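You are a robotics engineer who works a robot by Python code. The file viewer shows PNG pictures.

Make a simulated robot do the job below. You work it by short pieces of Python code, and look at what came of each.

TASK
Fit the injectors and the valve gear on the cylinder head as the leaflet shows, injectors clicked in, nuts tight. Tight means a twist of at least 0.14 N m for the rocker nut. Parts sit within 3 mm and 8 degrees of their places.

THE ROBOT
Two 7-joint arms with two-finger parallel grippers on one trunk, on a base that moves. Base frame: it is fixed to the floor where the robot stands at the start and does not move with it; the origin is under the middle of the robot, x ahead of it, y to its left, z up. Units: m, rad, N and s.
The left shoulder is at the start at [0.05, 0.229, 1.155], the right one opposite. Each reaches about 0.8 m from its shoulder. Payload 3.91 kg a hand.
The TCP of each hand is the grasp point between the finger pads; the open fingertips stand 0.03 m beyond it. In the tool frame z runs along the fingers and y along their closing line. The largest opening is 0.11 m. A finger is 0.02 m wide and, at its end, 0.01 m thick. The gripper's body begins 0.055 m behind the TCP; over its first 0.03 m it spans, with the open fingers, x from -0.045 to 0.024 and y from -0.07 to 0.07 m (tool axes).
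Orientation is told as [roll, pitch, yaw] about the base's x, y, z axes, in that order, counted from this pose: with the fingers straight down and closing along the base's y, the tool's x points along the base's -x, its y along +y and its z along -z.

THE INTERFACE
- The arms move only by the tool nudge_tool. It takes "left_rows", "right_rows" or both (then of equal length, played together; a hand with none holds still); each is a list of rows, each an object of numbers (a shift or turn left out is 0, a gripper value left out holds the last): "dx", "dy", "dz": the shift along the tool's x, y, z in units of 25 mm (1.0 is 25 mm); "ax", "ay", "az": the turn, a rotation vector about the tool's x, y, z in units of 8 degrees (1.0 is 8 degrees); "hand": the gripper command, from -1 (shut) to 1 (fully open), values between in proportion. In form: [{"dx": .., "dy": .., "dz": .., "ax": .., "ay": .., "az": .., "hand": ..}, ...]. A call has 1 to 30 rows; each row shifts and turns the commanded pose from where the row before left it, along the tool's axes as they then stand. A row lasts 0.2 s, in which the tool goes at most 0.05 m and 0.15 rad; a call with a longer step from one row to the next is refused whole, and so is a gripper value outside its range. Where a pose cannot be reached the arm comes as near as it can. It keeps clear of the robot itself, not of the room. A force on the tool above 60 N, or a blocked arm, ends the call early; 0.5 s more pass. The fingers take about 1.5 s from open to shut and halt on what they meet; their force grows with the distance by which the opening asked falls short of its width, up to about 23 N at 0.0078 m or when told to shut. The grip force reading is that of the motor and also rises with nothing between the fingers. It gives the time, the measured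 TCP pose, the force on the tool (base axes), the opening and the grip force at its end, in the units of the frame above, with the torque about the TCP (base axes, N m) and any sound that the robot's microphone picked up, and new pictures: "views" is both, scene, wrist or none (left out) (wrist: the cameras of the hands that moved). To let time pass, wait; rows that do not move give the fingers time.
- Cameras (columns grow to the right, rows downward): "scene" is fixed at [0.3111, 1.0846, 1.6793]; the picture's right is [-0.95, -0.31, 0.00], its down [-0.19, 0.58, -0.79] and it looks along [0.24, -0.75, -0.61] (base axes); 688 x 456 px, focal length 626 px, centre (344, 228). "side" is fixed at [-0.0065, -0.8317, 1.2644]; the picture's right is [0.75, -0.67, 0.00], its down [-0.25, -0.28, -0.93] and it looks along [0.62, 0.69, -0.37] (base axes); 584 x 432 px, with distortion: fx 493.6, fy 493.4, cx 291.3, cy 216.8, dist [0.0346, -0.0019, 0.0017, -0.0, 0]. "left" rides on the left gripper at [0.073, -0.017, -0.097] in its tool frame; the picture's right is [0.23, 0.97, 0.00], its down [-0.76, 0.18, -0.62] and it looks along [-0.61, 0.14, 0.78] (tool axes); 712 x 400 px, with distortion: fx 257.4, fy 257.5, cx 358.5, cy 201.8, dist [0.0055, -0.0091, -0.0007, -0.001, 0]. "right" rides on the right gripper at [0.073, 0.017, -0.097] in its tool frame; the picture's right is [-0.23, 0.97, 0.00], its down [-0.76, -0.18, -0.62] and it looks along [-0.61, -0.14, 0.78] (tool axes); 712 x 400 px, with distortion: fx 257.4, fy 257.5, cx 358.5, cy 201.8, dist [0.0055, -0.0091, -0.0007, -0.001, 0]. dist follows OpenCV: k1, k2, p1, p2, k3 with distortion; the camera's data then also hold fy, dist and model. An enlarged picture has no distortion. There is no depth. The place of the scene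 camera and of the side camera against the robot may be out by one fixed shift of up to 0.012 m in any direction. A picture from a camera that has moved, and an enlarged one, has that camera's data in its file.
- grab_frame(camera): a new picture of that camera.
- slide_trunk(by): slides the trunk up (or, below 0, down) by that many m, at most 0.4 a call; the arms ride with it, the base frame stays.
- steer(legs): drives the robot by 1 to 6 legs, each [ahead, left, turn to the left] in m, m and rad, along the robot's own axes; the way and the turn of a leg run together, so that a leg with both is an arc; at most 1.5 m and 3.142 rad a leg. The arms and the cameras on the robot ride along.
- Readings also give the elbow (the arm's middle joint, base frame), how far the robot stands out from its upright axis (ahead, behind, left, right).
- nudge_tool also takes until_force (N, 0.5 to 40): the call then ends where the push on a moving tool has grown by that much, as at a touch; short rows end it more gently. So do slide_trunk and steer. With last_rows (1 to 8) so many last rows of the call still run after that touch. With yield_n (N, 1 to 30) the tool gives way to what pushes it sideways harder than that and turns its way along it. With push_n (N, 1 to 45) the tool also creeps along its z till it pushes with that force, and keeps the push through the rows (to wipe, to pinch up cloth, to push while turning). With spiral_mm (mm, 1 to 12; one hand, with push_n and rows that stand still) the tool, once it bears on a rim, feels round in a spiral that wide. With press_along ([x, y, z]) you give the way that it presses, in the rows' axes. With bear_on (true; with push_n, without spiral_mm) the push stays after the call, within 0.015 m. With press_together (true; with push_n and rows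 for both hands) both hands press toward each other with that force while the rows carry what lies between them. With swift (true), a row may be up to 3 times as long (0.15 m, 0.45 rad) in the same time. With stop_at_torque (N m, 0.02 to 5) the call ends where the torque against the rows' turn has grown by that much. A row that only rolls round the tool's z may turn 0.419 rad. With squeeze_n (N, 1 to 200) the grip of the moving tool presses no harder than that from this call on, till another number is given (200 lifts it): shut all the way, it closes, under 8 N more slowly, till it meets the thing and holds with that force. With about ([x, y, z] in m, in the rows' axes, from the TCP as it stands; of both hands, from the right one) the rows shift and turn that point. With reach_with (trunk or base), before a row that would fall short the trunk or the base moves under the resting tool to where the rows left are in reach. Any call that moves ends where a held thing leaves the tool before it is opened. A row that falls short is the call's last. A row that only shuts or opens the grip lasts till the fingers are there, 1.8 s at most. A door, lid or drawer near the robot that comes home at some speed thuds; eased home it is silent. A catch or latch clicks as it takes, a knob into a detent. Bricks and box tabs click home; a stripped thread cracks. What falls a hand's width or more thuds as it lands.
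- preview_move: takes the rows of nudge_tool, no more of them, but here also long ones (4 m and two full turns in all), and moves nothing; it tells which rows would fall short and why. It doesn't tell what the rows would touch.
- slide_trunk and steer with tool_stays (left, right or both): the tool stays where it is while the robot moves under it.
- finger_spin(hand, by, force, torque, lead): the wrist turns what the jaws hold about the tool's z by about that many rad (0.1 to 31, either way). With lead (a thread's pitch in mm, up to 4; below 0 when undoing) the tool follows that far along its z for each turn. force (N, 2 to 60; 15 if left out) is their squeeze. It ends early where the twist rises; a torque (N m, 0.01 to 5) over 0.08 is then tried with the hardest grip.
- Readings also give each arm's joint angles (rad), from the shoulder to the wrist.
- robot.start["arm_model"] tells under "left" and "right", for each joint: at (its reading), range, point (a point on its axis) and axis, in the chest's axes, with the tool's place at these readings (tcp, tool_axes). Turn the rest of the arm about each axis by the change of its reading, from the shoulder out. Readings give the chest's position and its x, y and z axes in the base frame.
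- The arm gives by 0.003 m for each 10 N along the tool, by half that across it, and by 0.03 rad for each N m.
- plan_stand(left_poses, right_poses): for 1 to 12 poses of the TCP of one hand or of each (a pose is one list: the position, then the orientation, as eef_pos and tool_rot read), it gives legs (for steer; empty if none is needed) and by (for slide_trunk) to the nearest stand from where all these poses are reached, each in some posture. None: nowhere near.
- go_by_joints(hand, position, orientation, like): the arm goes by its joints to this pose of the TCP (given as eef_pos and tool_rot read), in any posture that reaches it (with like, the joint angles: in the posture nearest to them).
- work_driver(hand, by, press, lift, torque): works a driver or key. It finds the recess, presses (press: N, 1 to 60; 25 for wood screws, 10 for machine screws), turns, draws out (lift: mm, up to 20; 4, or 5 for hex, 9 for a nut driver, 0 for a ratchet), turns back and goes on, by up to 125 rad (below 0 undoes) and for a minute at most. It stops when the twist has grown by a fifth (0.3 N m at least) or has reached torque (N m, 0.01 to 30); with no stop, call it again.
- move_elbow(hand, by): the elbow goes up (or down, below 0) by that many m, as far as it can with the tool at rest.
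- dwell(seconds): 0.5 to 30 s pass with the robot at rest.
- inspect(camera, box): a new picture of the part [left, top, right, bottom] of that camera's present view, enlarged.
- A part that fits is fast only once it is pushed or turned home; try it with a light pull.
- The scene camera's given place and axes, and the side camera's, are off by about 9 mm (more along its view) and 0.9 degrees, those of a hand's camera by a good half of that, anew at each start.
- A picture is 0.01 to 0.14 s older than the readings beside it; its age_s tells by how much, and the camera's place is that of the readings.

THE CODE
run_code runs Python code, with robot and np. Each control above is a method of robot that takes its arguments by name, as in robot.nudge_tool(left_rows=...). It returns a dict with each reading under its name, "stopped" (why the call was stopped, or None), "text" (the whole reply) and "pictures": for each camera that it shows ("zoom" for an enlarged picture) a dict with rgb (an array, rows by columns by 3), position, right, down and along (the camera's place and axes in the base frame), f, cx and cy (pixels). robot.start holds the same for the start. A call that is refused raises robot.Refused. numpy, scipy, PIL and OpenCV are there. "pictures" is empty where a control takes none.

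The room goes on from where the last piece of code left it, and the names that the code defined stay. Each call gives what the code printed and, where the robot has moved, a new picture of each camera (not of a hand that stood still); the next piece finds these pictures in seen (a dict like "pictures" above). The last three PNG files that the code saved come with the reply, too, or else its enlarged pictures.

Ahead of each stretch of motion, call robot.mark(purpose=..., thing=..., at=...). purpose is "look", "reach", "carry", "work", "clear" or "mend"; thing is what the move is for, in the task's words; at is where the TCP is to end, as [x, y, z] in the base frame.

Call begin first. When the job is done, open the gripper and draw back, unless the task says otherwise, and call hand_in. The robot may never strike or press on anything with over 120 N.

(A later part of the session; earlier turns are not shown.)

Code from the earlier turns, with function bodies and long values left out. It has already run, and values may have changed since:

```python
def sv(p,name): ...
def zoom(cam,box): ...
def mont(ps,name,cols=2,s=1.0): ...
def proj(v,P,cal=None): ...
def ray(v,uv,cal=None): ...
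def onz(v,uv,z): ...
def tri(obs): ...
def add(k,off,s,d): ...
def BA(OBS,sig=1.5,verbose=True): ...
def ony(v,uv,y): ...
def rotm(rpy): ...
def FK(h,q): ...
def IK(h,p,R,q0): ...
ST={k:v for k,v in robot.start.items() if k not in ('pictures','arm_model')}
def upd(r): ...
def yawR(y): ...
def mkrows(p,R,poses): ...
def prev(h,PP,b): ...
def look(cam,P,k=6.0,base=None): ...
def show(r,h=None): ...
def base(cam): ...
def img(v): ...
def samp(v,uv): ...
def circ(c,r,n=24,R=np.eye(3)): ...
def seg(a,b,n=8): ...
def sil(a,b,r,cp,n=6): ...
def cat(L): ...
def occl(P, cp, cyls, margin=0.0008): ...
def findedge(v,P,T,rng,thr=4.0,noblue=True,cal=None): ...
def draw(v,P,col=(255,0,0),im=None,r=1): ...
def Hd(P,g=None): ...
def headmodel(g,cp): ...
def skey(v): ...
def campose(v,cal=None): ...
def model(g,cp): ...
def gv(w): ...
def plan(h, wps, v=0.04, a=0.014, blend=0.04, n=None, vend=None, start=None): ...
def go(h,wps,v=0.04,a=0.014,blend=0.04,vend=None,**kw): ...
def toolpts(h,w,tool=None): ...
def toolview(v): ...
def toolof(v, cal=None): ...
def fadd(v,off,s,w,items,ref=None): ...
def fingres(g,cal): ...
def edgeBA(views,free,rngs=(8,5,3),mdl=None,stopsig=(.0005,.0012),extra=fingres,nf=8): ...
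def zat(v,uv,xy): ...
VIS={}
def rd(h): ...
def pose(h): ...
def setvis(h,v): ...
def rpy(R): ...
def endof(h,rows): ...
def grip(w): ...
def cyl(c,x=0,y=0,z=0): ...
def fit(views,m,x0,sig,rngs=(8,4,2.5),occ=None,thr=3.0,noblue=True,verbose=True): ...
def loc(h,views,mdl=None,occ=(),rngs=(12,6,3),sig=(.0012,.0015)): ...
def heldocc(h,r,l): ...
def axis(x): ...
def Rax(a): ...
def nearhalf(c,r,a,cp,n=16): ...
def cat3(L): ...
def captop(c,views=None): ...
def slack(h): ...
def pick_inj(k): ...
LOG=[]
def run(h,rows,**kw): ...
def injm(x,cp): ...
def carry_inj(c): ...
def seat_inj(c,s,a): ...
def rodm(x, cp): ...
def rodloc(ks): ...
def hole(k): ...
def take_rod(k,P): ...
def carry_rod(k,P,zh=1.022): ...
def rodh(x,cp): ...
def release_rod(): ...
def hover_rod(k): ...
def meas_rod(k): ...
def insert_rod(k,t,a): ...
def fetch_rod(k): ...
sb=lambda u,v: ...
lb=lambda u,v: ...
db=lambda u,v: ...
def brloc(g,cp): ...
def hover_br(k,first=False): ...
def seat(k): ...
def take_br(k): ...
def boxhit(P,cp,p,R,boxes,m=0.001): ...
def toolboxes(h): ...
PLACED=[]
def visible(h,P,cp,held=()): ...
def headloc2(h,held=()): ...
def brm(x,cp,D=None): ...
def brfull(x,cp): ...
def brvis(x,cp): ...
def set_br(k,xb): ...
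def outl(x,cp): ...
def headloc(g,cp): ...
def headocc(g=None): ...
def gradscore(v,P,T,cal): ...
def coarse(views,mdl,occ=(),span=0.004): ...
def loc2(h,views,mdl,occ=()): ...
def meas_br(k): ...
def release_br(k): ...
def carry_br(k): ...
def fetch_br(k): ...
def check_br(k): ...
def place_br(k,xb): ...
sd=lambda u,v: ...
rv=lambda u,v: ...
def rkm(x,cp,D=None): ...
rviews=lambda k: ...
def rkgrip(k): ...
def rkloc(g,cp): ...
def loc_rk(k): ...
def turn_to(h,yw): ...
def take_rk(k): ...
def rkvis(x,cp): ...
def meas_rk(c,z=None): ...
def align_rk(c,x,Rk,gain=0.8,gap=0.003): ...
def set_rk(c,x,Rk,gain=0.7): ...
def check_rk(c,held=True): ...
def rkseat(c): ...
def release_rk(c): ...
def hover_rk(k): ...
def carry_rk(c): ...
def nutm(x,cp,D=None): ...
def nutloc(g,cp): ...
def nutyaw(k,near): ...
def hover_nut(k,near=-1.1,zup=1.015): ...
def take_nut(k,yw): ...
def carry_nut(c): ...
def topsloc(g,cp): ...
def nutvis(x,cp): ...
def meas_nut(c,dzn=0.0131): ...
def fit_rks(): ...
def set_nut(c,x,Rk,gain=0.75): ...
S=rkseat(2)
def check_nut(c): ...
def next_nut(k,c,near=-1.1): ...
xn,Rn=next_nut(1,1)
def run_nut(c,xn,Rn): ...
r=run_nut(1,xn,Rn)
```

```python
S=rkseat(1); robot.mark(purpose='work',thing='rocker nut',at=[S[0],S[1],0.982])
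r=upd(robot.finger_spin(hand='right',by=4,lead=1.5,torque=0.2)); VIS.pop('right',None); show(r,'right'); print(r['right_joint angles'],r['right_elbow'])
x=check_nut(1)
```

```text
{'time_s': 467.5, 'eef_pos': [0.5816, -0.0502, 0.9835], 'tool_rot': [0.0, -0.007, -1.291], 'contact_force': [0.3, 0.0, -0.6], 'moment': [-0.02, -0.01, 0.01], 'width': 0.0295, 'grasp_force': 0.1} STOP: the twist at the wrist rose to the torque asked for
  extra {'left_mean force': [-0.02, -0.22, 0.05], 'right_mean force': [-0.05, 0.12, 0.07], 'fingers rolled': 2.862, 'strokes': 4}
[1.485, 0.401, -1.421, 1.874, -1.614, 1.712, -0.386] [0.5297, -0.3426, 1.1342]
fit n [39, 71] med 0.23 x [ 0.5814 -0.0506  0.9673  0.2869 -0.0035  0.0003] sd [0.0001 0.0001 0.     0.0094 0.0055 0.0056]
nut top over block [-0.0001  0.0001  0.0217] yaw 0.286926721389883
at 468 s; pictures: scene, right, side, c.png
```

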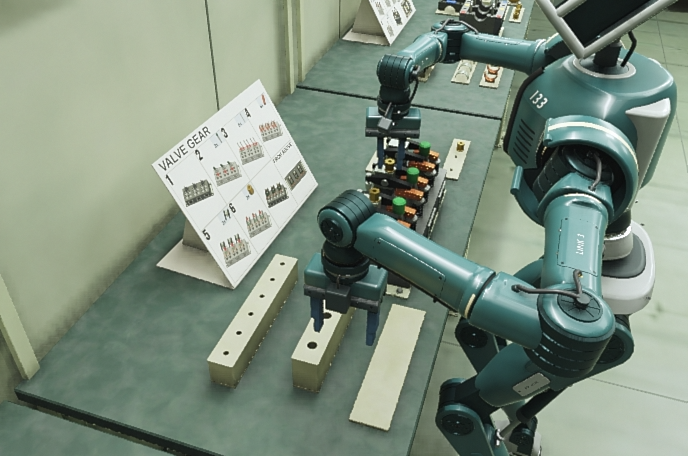

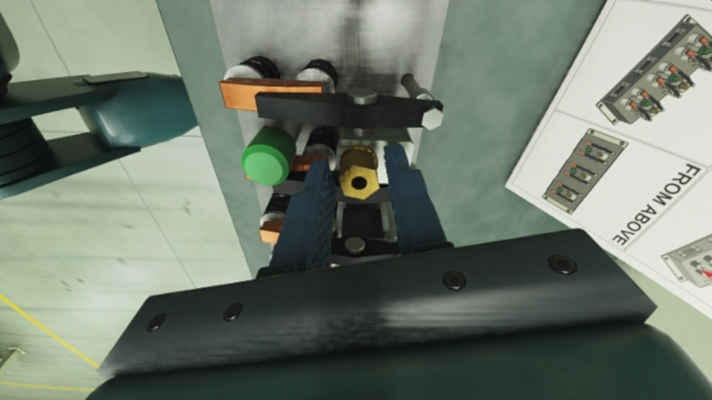

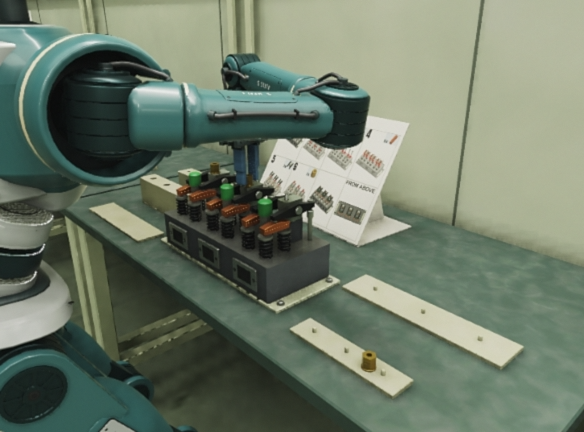

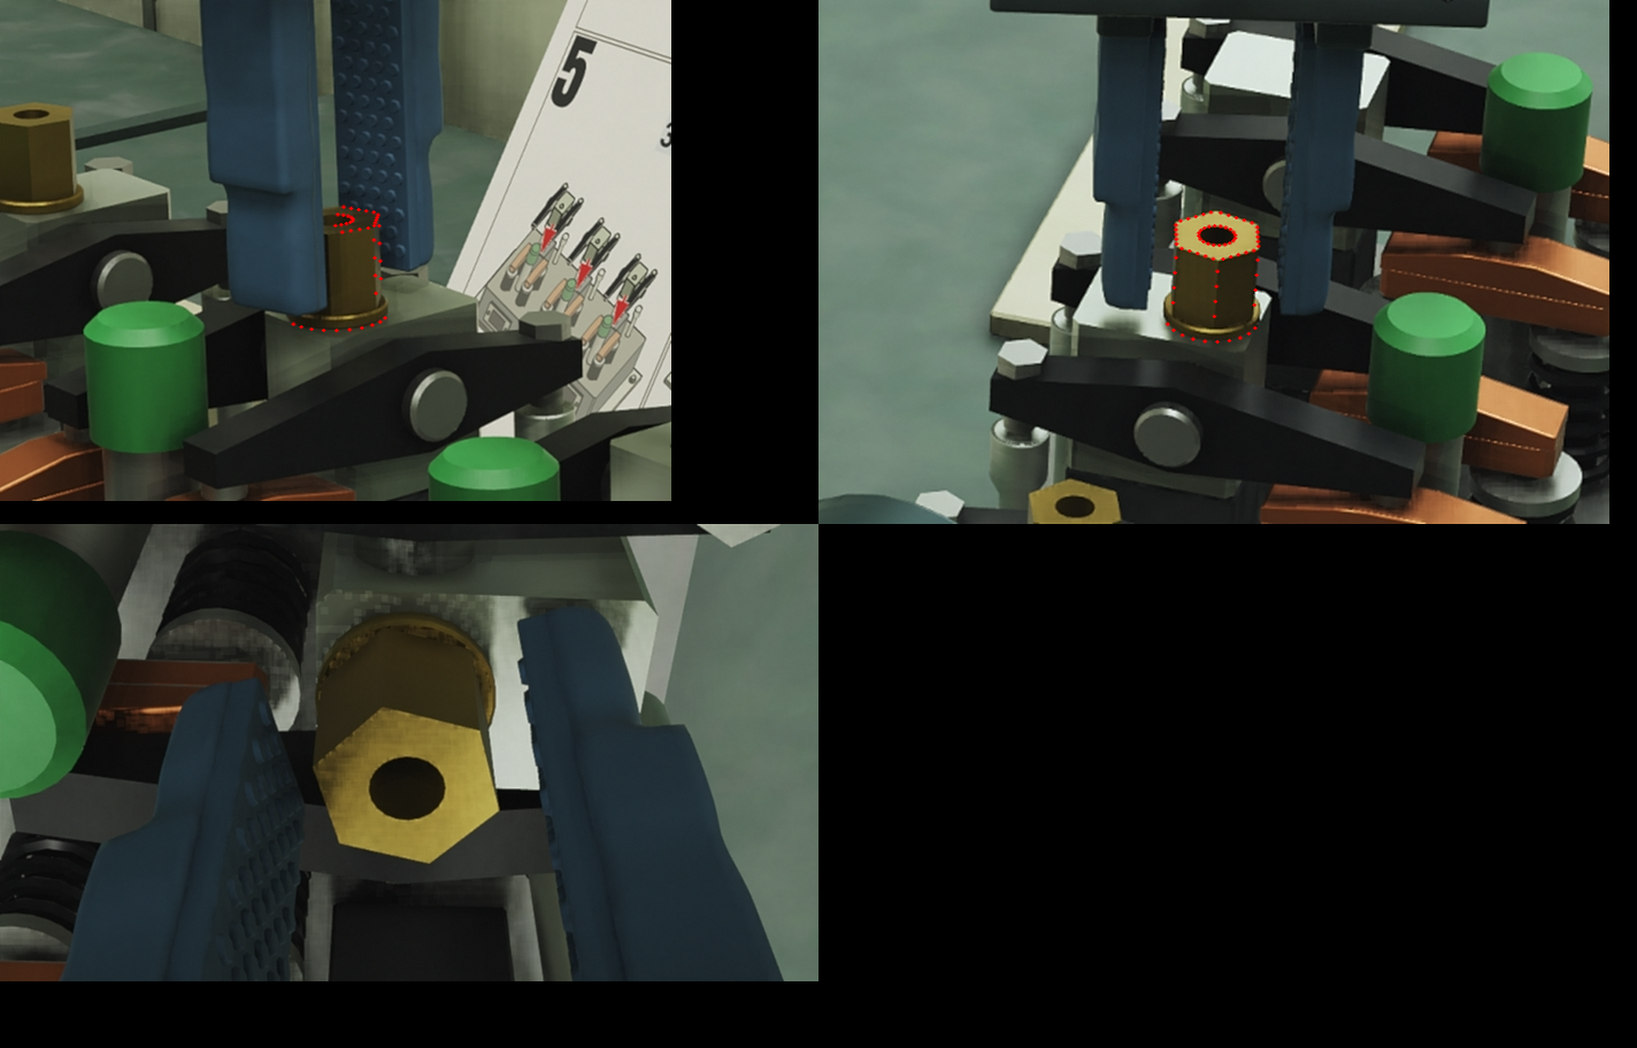

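```python
xn,Rn=next_nut(2,0); print('cmd vs vis',(pose('right')[0]-LOG[-1][2][0])*1000, ST['right_joint angles'],ST['right_elbow'])
```

```text
{'time_s': 471.1, 'eef_pos': [0.4761, -0.4642, 0.8528], 'tool_rot': [0.0, -0.001, -1.274], 'contact_force': [0.3, -0.8, 0.4], 'moment': [-0.01, 0.01, 0.02], 'width': 0.0359, 'grasp_force': 0.1} STOP: None
  extra {"right joints allow a turn about the tool's z of": [4.363, -1.396]}
   err mm [-3.1  1.  -0.8] rot [-0.003  0.    -0.004]
loc n [70] med 0.21 stop [ 0.0008 -0.0002  0.0015 -0.      0.0001 -0.0001]
right vis [ 0.4763 -0.4648  0.8518] [-0.0024 -0.0015 -1.2722] bias [ 0.0002 -0.0006 -0.001 ]
{'time_s': 472.7, 'eef_pos': [0.477, -0.4652, 0.8247], 'tool_rot': [0.0, -0.001, -1.275], 'contact_force': [-0.6, 0.5, -0.2], 'moment': [-0.01, 0.05, 0.03], 'width': 0.0186, 'grasp_force': 22.8} STOP: None
  extra {'left_mean force': [0.19, 0.05, 0.04], 'right_mean force': [0.11, 0.05, 0.09], "right joints allow a turn about the tool's z of": [4.363, -1.396]}
   err mm [-2.   0.3  1.1] rot [-0.    -0.    -0.001]
{'time_s': 476.3, 'eef_pos': [0.5823, -0.1708, 1.0003], 'tool_rot': [0.0, -0.001, -1.275], 'contact_force': [0.7, -0.5, -1.7], 'moment': [0.0, 0.02, 0.02], 'width': 0.0185, 'grasp_force': 22.9} STOP: None
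  extra {"right joints allow a turn about the tool's z of": [3.491, -2.269]}
   err mm [ 0.9 -1.   0.3] rot [-0.    -0.    -0.001]
loc n [127] med 0.18 stop [-0.0008  0.0005  0.0013 -0.0001 -0.0003  0.0013]
right vis [ 0.5821 -0.1723  0.9999] [-0.001  -0.0022 -1.275 ] bias [-0.0002 -0.0015 -0.0004]
fit n [46, 29, 61] med 0.49 x [ 0.5825 -0.1741  0.9859  0.2937 -0.0017  0.0038] sd [0.     0.     0.0001 0.0077 0.0035 0.0048]
top off [ 0.001  -0.0037  0.0402] bottom off [ 0.001  -0.0037  0.0182] in hand [-0.0019 -0.0001  0.014 ] tcp off [ 0.0006 -0.0019  0.0542]
cmd vs vis [ 0.556  -1.8624  0.8846] [1.501, 0.791, -1.368, 2.04, -1.546, 1.728, -0.62] [0.4664, -0.4445, 1.1432]
at 476 s; pictures: scene, right, side, b.png, a.png
```

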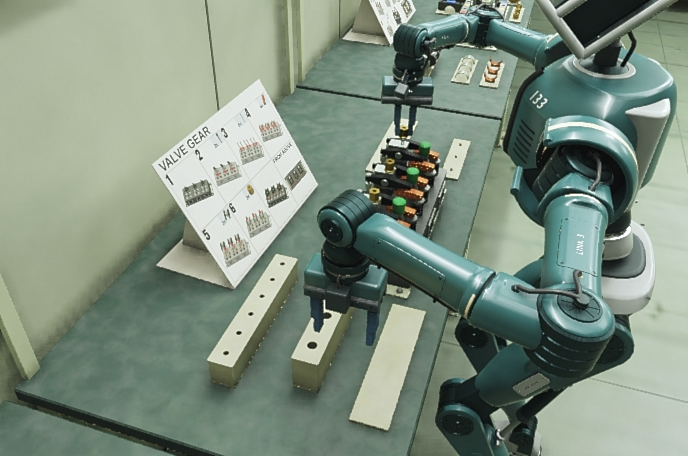

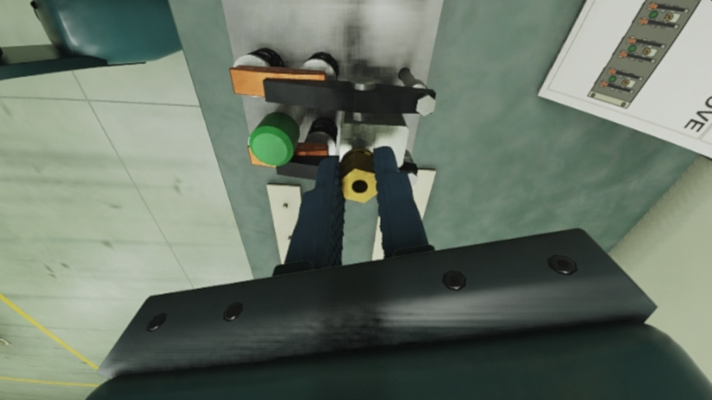

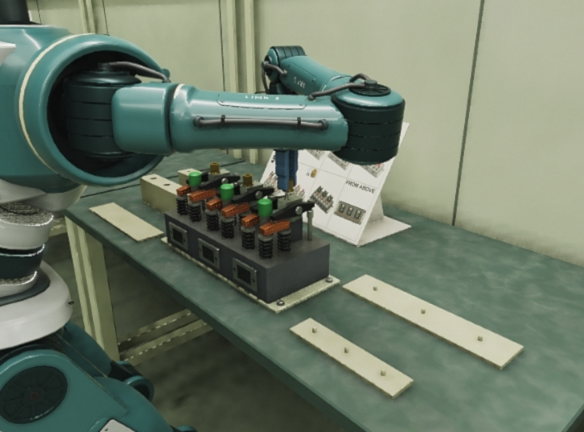

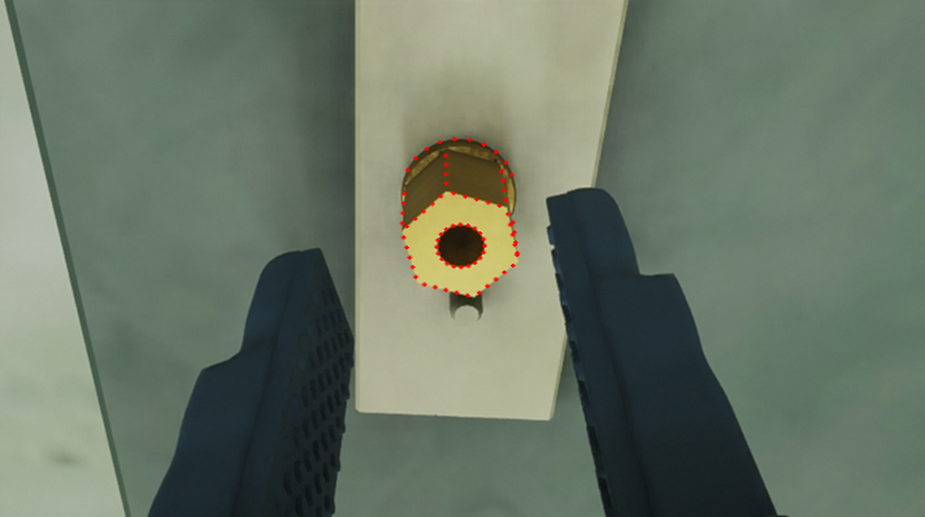

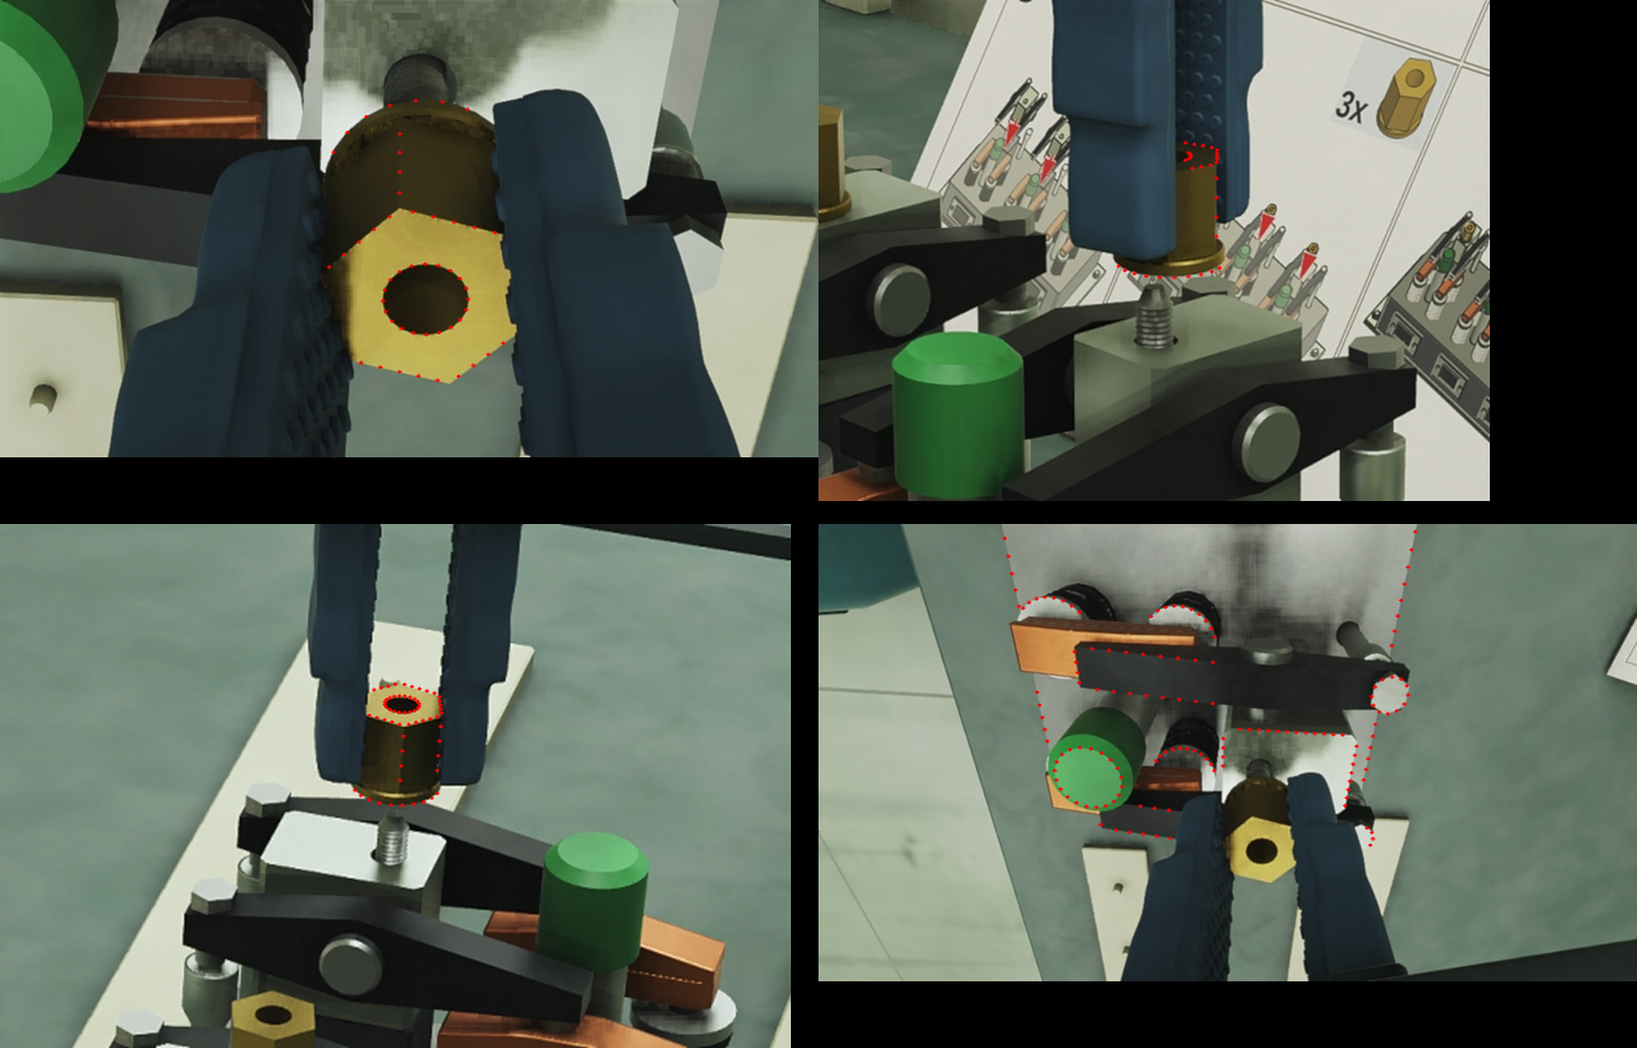

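```python
xn,Rn=meas_nut(0)
print(xn,Rn)
print(pose('right'))
```

```text
loc n [128] med 0.2 stop [-0.0008  0.0005  0.0013 -0.0003 -0.0001  0.0014]
right vis [ 0.5821 -0.1723  0.9999] [-0.0009 -0.0024 -1.2749] bias [-0.0002 -0.0015 -0.0004]
fit n [44, 30, 61] med 0.52 x [ 0.5826 -0.1741  0.9859  0.2933 -0.0033  0.0035] sd [0.     0.     0.0001 0.0078 0.0043 0.0049]
top off [ 0.001  -0.0037  0.0402] bottom off [ 0.001  -0.0038  0.0182] in hand [-0.0019 -0.0001  0.014 ] tcp off [ 0.0006 -0.0019  0.0542]
[ 0.5826 -0.1741  0.9859  0.2933 -0.0033  0.0035] [[ 1.     -0.      0.0035]
 [-0.      1.      0.0033]
 [-0.0035 -0.0033  1.    ]]
(array([ 0.5821, -0.1723,  0.9999]), array([[-0.2916,  0.9566, -0.0001],
       [ 0.9566,  0.2915, -0.0026],
       [-0.0024, -0.0009, -1.    ]]))
at 476 s; pictures: a.png
```

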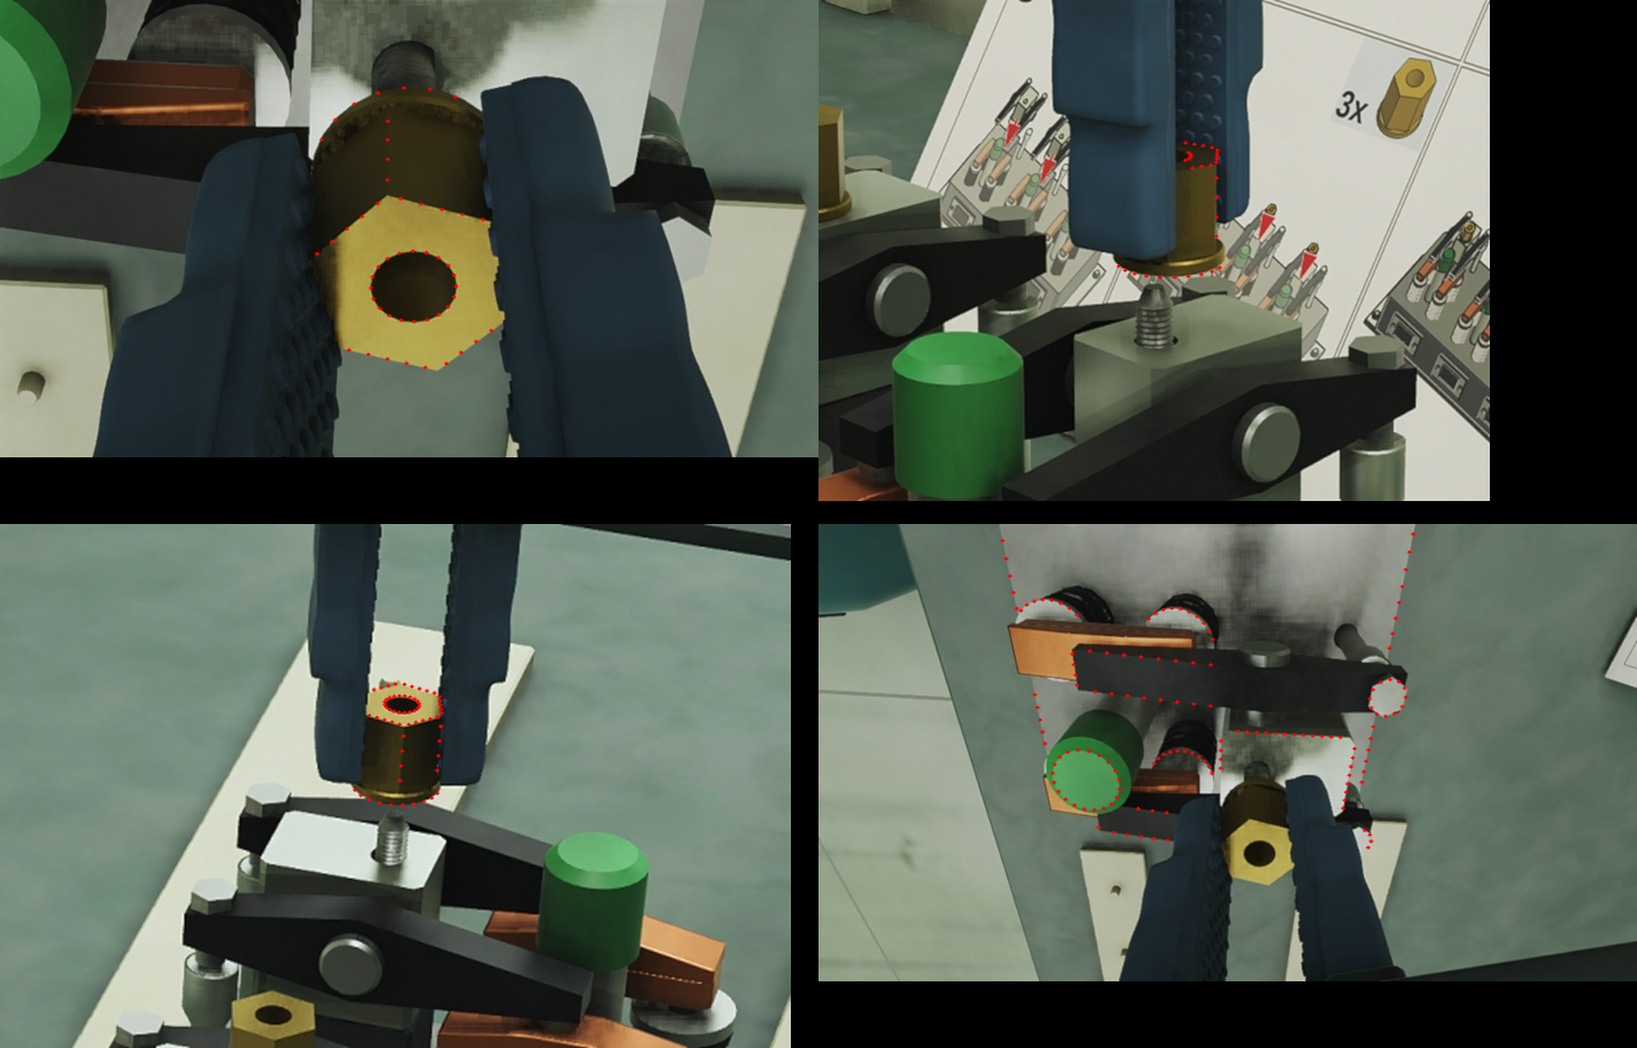

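```python
set_nut(0,xn,Rn,gain=0.88)
xn,Rn=meas_nut(0,0.0138)
```

```text
{'time_s': 478.5, 'eef_pos': [0.5823, -0.1673, 0.9864], 'tool_rot': [0.0, -0.003, -1.275], 'contact_force': [0.8, -0.8, 0.9], 'moment': [-0.04, -0.02, -0.01], 'width': 0.0185, 'grasp_force': 23.1} STOP: stopped in row 8 (right hand): the force on the tool changed by as much as was asked; the commanded pose now lies on the row's line, as far along as the tool got
  extra {"right joints allow a turn about the tool's z of": [3.491, -2.269], 'stopped in row 8 (right hand)': "the force on the tool changed by as much as was asked; the commanded pose now lies on the row's line, as far along as the tool got"}
   err mm [0.9 0.2 5.3] rot [-0.002 -0.001  0.   ]
bottom over block 0.004343193287170699
loc n [113] med 0.22 stop [-0.      0.001   0.0018 -0.0002  0.0002  0.0021]
right vis [ 0.581  -0.1687  0.9866] [-0.0009 -0.0032 -1.274 ] bias [-0.0013 -0.0014  0.0002]
fit n [44, 31, 59] med 0.45 x [ 0.5815 -0.1707  0.9724  0.2998 -0.0047 -0.0015] sd [0.     0.     0.0001 0.0078 0.0039 0.0059]
top off [ 0.     -0.0002  0.0267] bottom off [ 0.0001 -0.0003  0.0047] in hand [-0.002  -0.0001  0.0142] tcp off [-0.0005  0.0017  0.0409]
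at 478 s; pictures: scene, right, side, a.png
```

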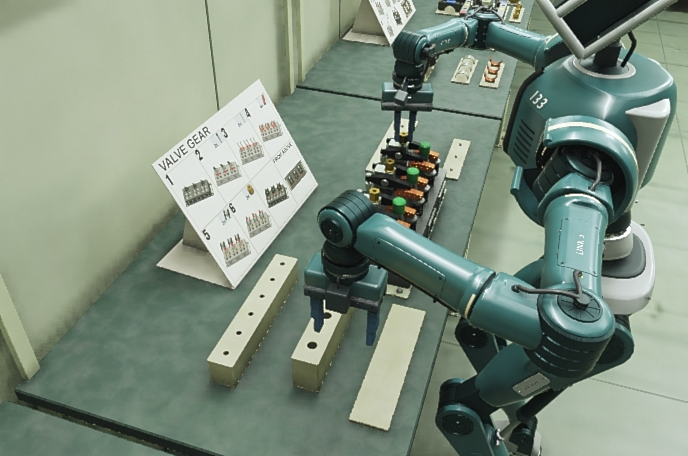

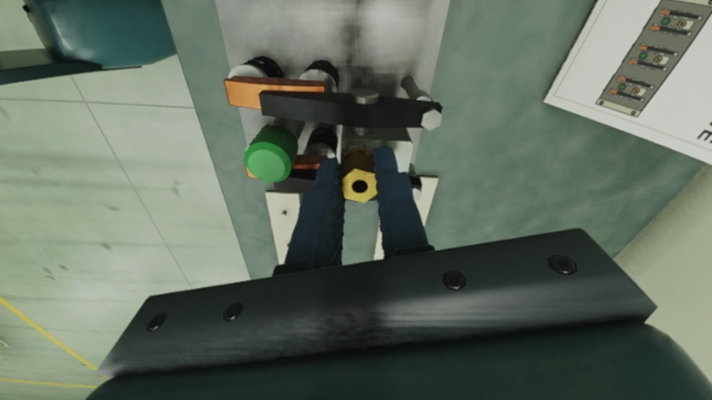

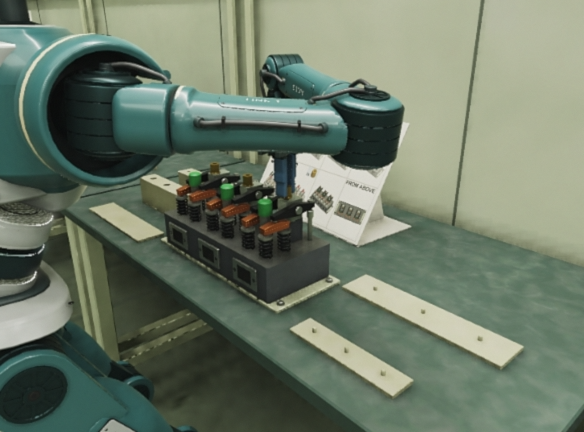

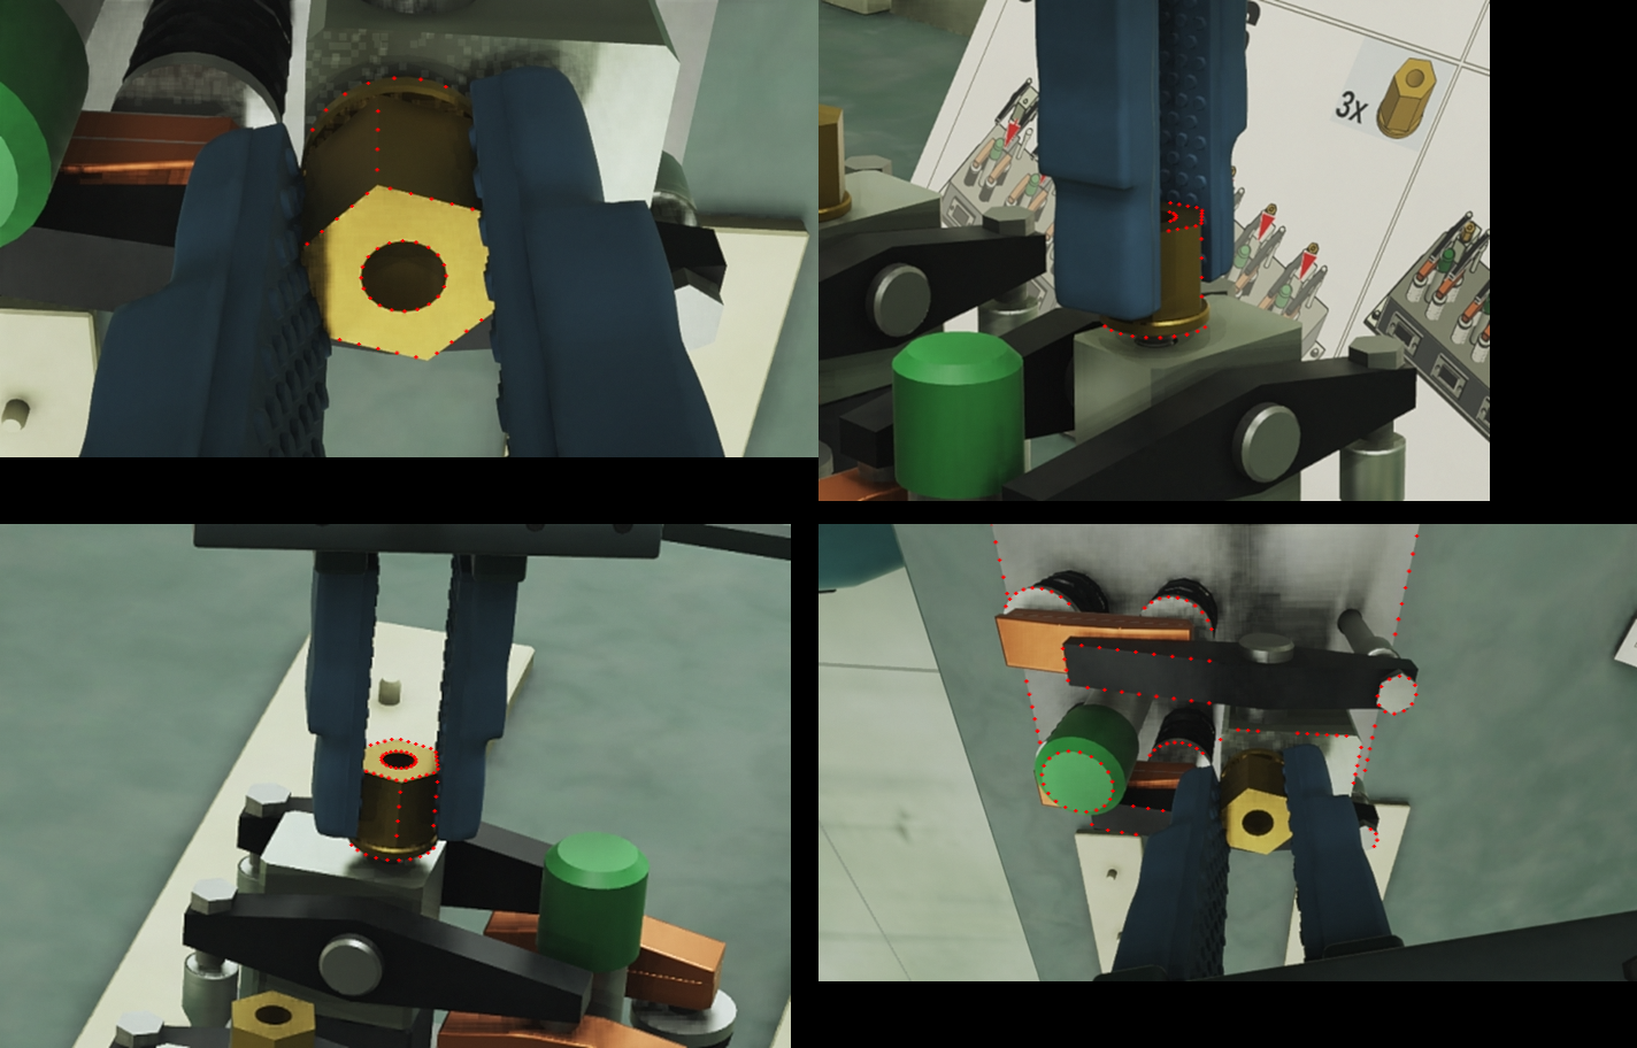

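```python
S=rkseat(0); U=np.deg2rad(8)
robot.mark(purpose='work',thing='rocker nut',at=[S[0],S[1],0.982])
st=[0.2,0.33,0.4,0.4,0.4,0.4,0.33,0.2]
try:
    r=upd(robot.nudge_tool(right_rows=[{'az':s/U} for s in st],about=[-0.002,-0.0001,0],stop_at_torque=0.15,views='none'))
except robot.Refused as e:
    print('refused',e)
    n=18; a=sum(st)/n
    r=upd(robot.nudge_tool(right_rows=[{'az':a/U,'dz':0.0015*a/(2*np.pi)/0.025} for _ in range(n)],about=[-0.002,-0.0001,0],stop_at_torque=0.15,views='none'))
VIS.pop('right',None); show(r,'right')
x=check_nut(0)
```

```text
{'time_s': 480.4, 'eef_pos': [0.5826, -0.1722, 0.9857], 'tool_rot': [0.0, -0.001, 2.349], 'contact_force': [1.9, -3.0, -0.7], 'moment': [-0.02, 0.01, 0.02], 'width': 0.0185, 'grasp_force': 23.3} STOP: None
  extra {"right joints allow a turn about the tool's z of": [0.873, -4.887]}
code70:7: RuntimeWarning: invalid value encountered in divide
  best=max([(a,z) for a in np.arange(0,np.pi/3,0.04) for z in np.arange(0.021,0.028,0.0005)],key=lambda q:sum((lambda o:gradscore(v,o[0][o[2]],o[1][o[2]],CAL)/o[2].sum())(nutvis([*(S+[0,0,q[1]]),q[0],0,0],campose(v)[0])) for v in vs))
fit n [4, 22] med 0.24 x [ 0.5814 -0.1705  0.9742  0.8798  0.0021 -0.0005] sd [0.0001 0.0002 0.0002 0.0176 0.0094 0.0086]
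nut top over block [-0.0001 -0.0001  0.0285] yaw 0.8798022860804392
at 480 s; pictures: scene, right, side, c.png
```

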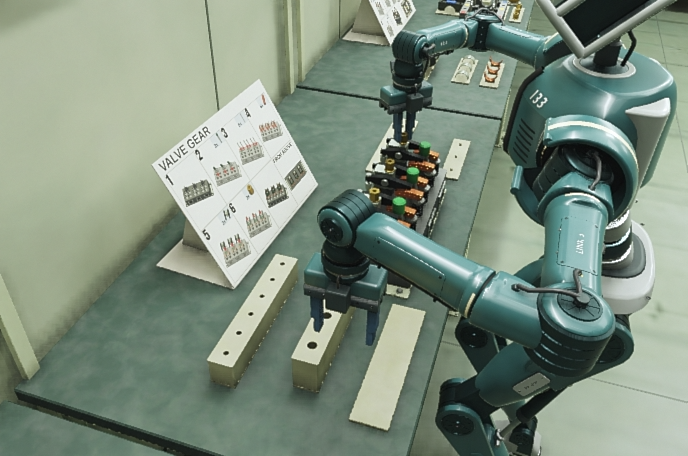

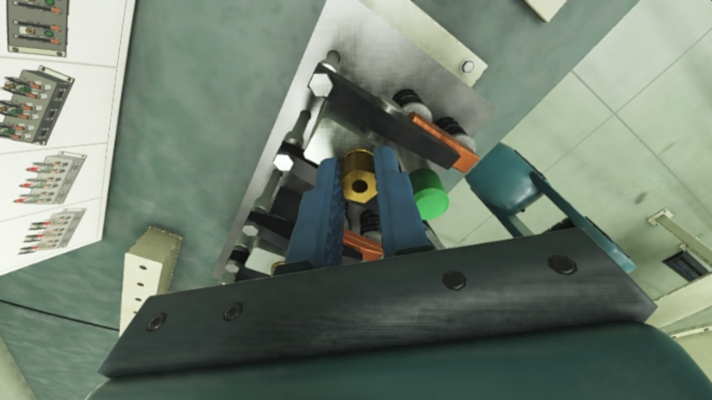

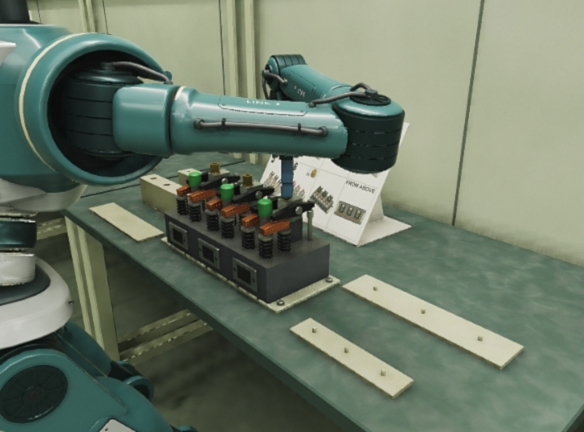

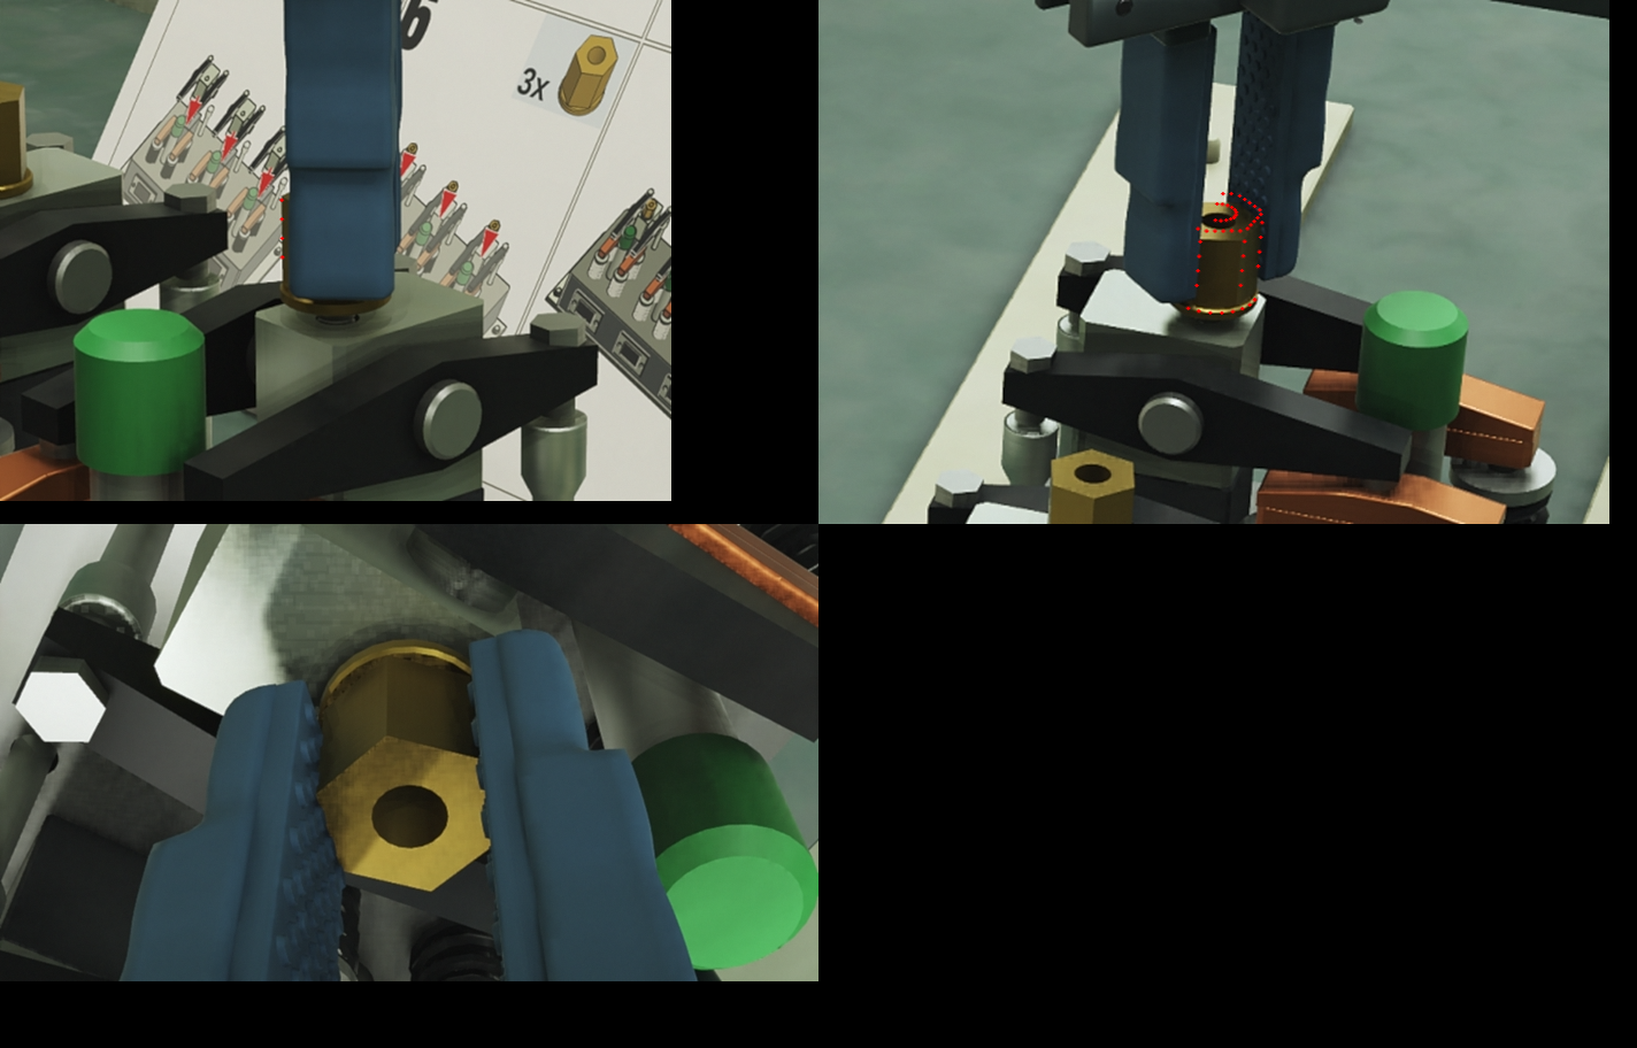

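```python
st=[0.2,0.35,0.408,0.408,0.408,0.408,0.408,0.35,0.2]; print(sum(st))
rows=[{'hand':gv(0.0275)},{'dx':-0.002/0.025,'dz':0.0006/0.025,'az':-0.04/U}]+[{'az':-s/U} for s in st]
rows[2]['az']+=0.04/U
r=upd(robot.nudge_tool(right_rows=rows,views='none')); VIS.pop('right',None); show(r,'right')
xn,Rn=meas_nut(0,0.0142)
```

```text
3.1399999999999997
{'time_s': 483.6, 'eef_pos': [0.5808, -0.1679, 0.9855], 'tool_rot': [0.002, 0.003, -0.794], 'contact_force': [0.3, -0.8, 1.1], 'moment': [0.01, 0.02, 0.0], 'width': 0.0276, 'grasp_force': 0.0} STOP: None
  extra {"right joints allow a turn about the tool's z of": [4.014, -1.92]}
loc n [125] med 0.23 stop [-0.001  -0.0001  0.0012 -0.001  -0.0001  0.0021]
right vis [ 0.5809 -0.1693  0.9855] [-0.0001  0.0007 -0.7924] bias [ 0.0001 -0.0014 -0.    ]
fit n [74, 10, 47] med 0.43 x [ 0.5816 -0.1706  0.9718  0.7814  0.0002 -0.0011] sd [0.     0.0001 0.0001 0.0047 0.0033 0.0035]
top off [ 0.0001 -0.0001  0.0262] bottom off [ 0.0001 -0.0001  0.0042] in hand [-0.0013 -0.0004  0.0136] tcp off [-0.0006  0.0011  0.0398]
at 484 s; pictures: scene, right, side, a.png
```

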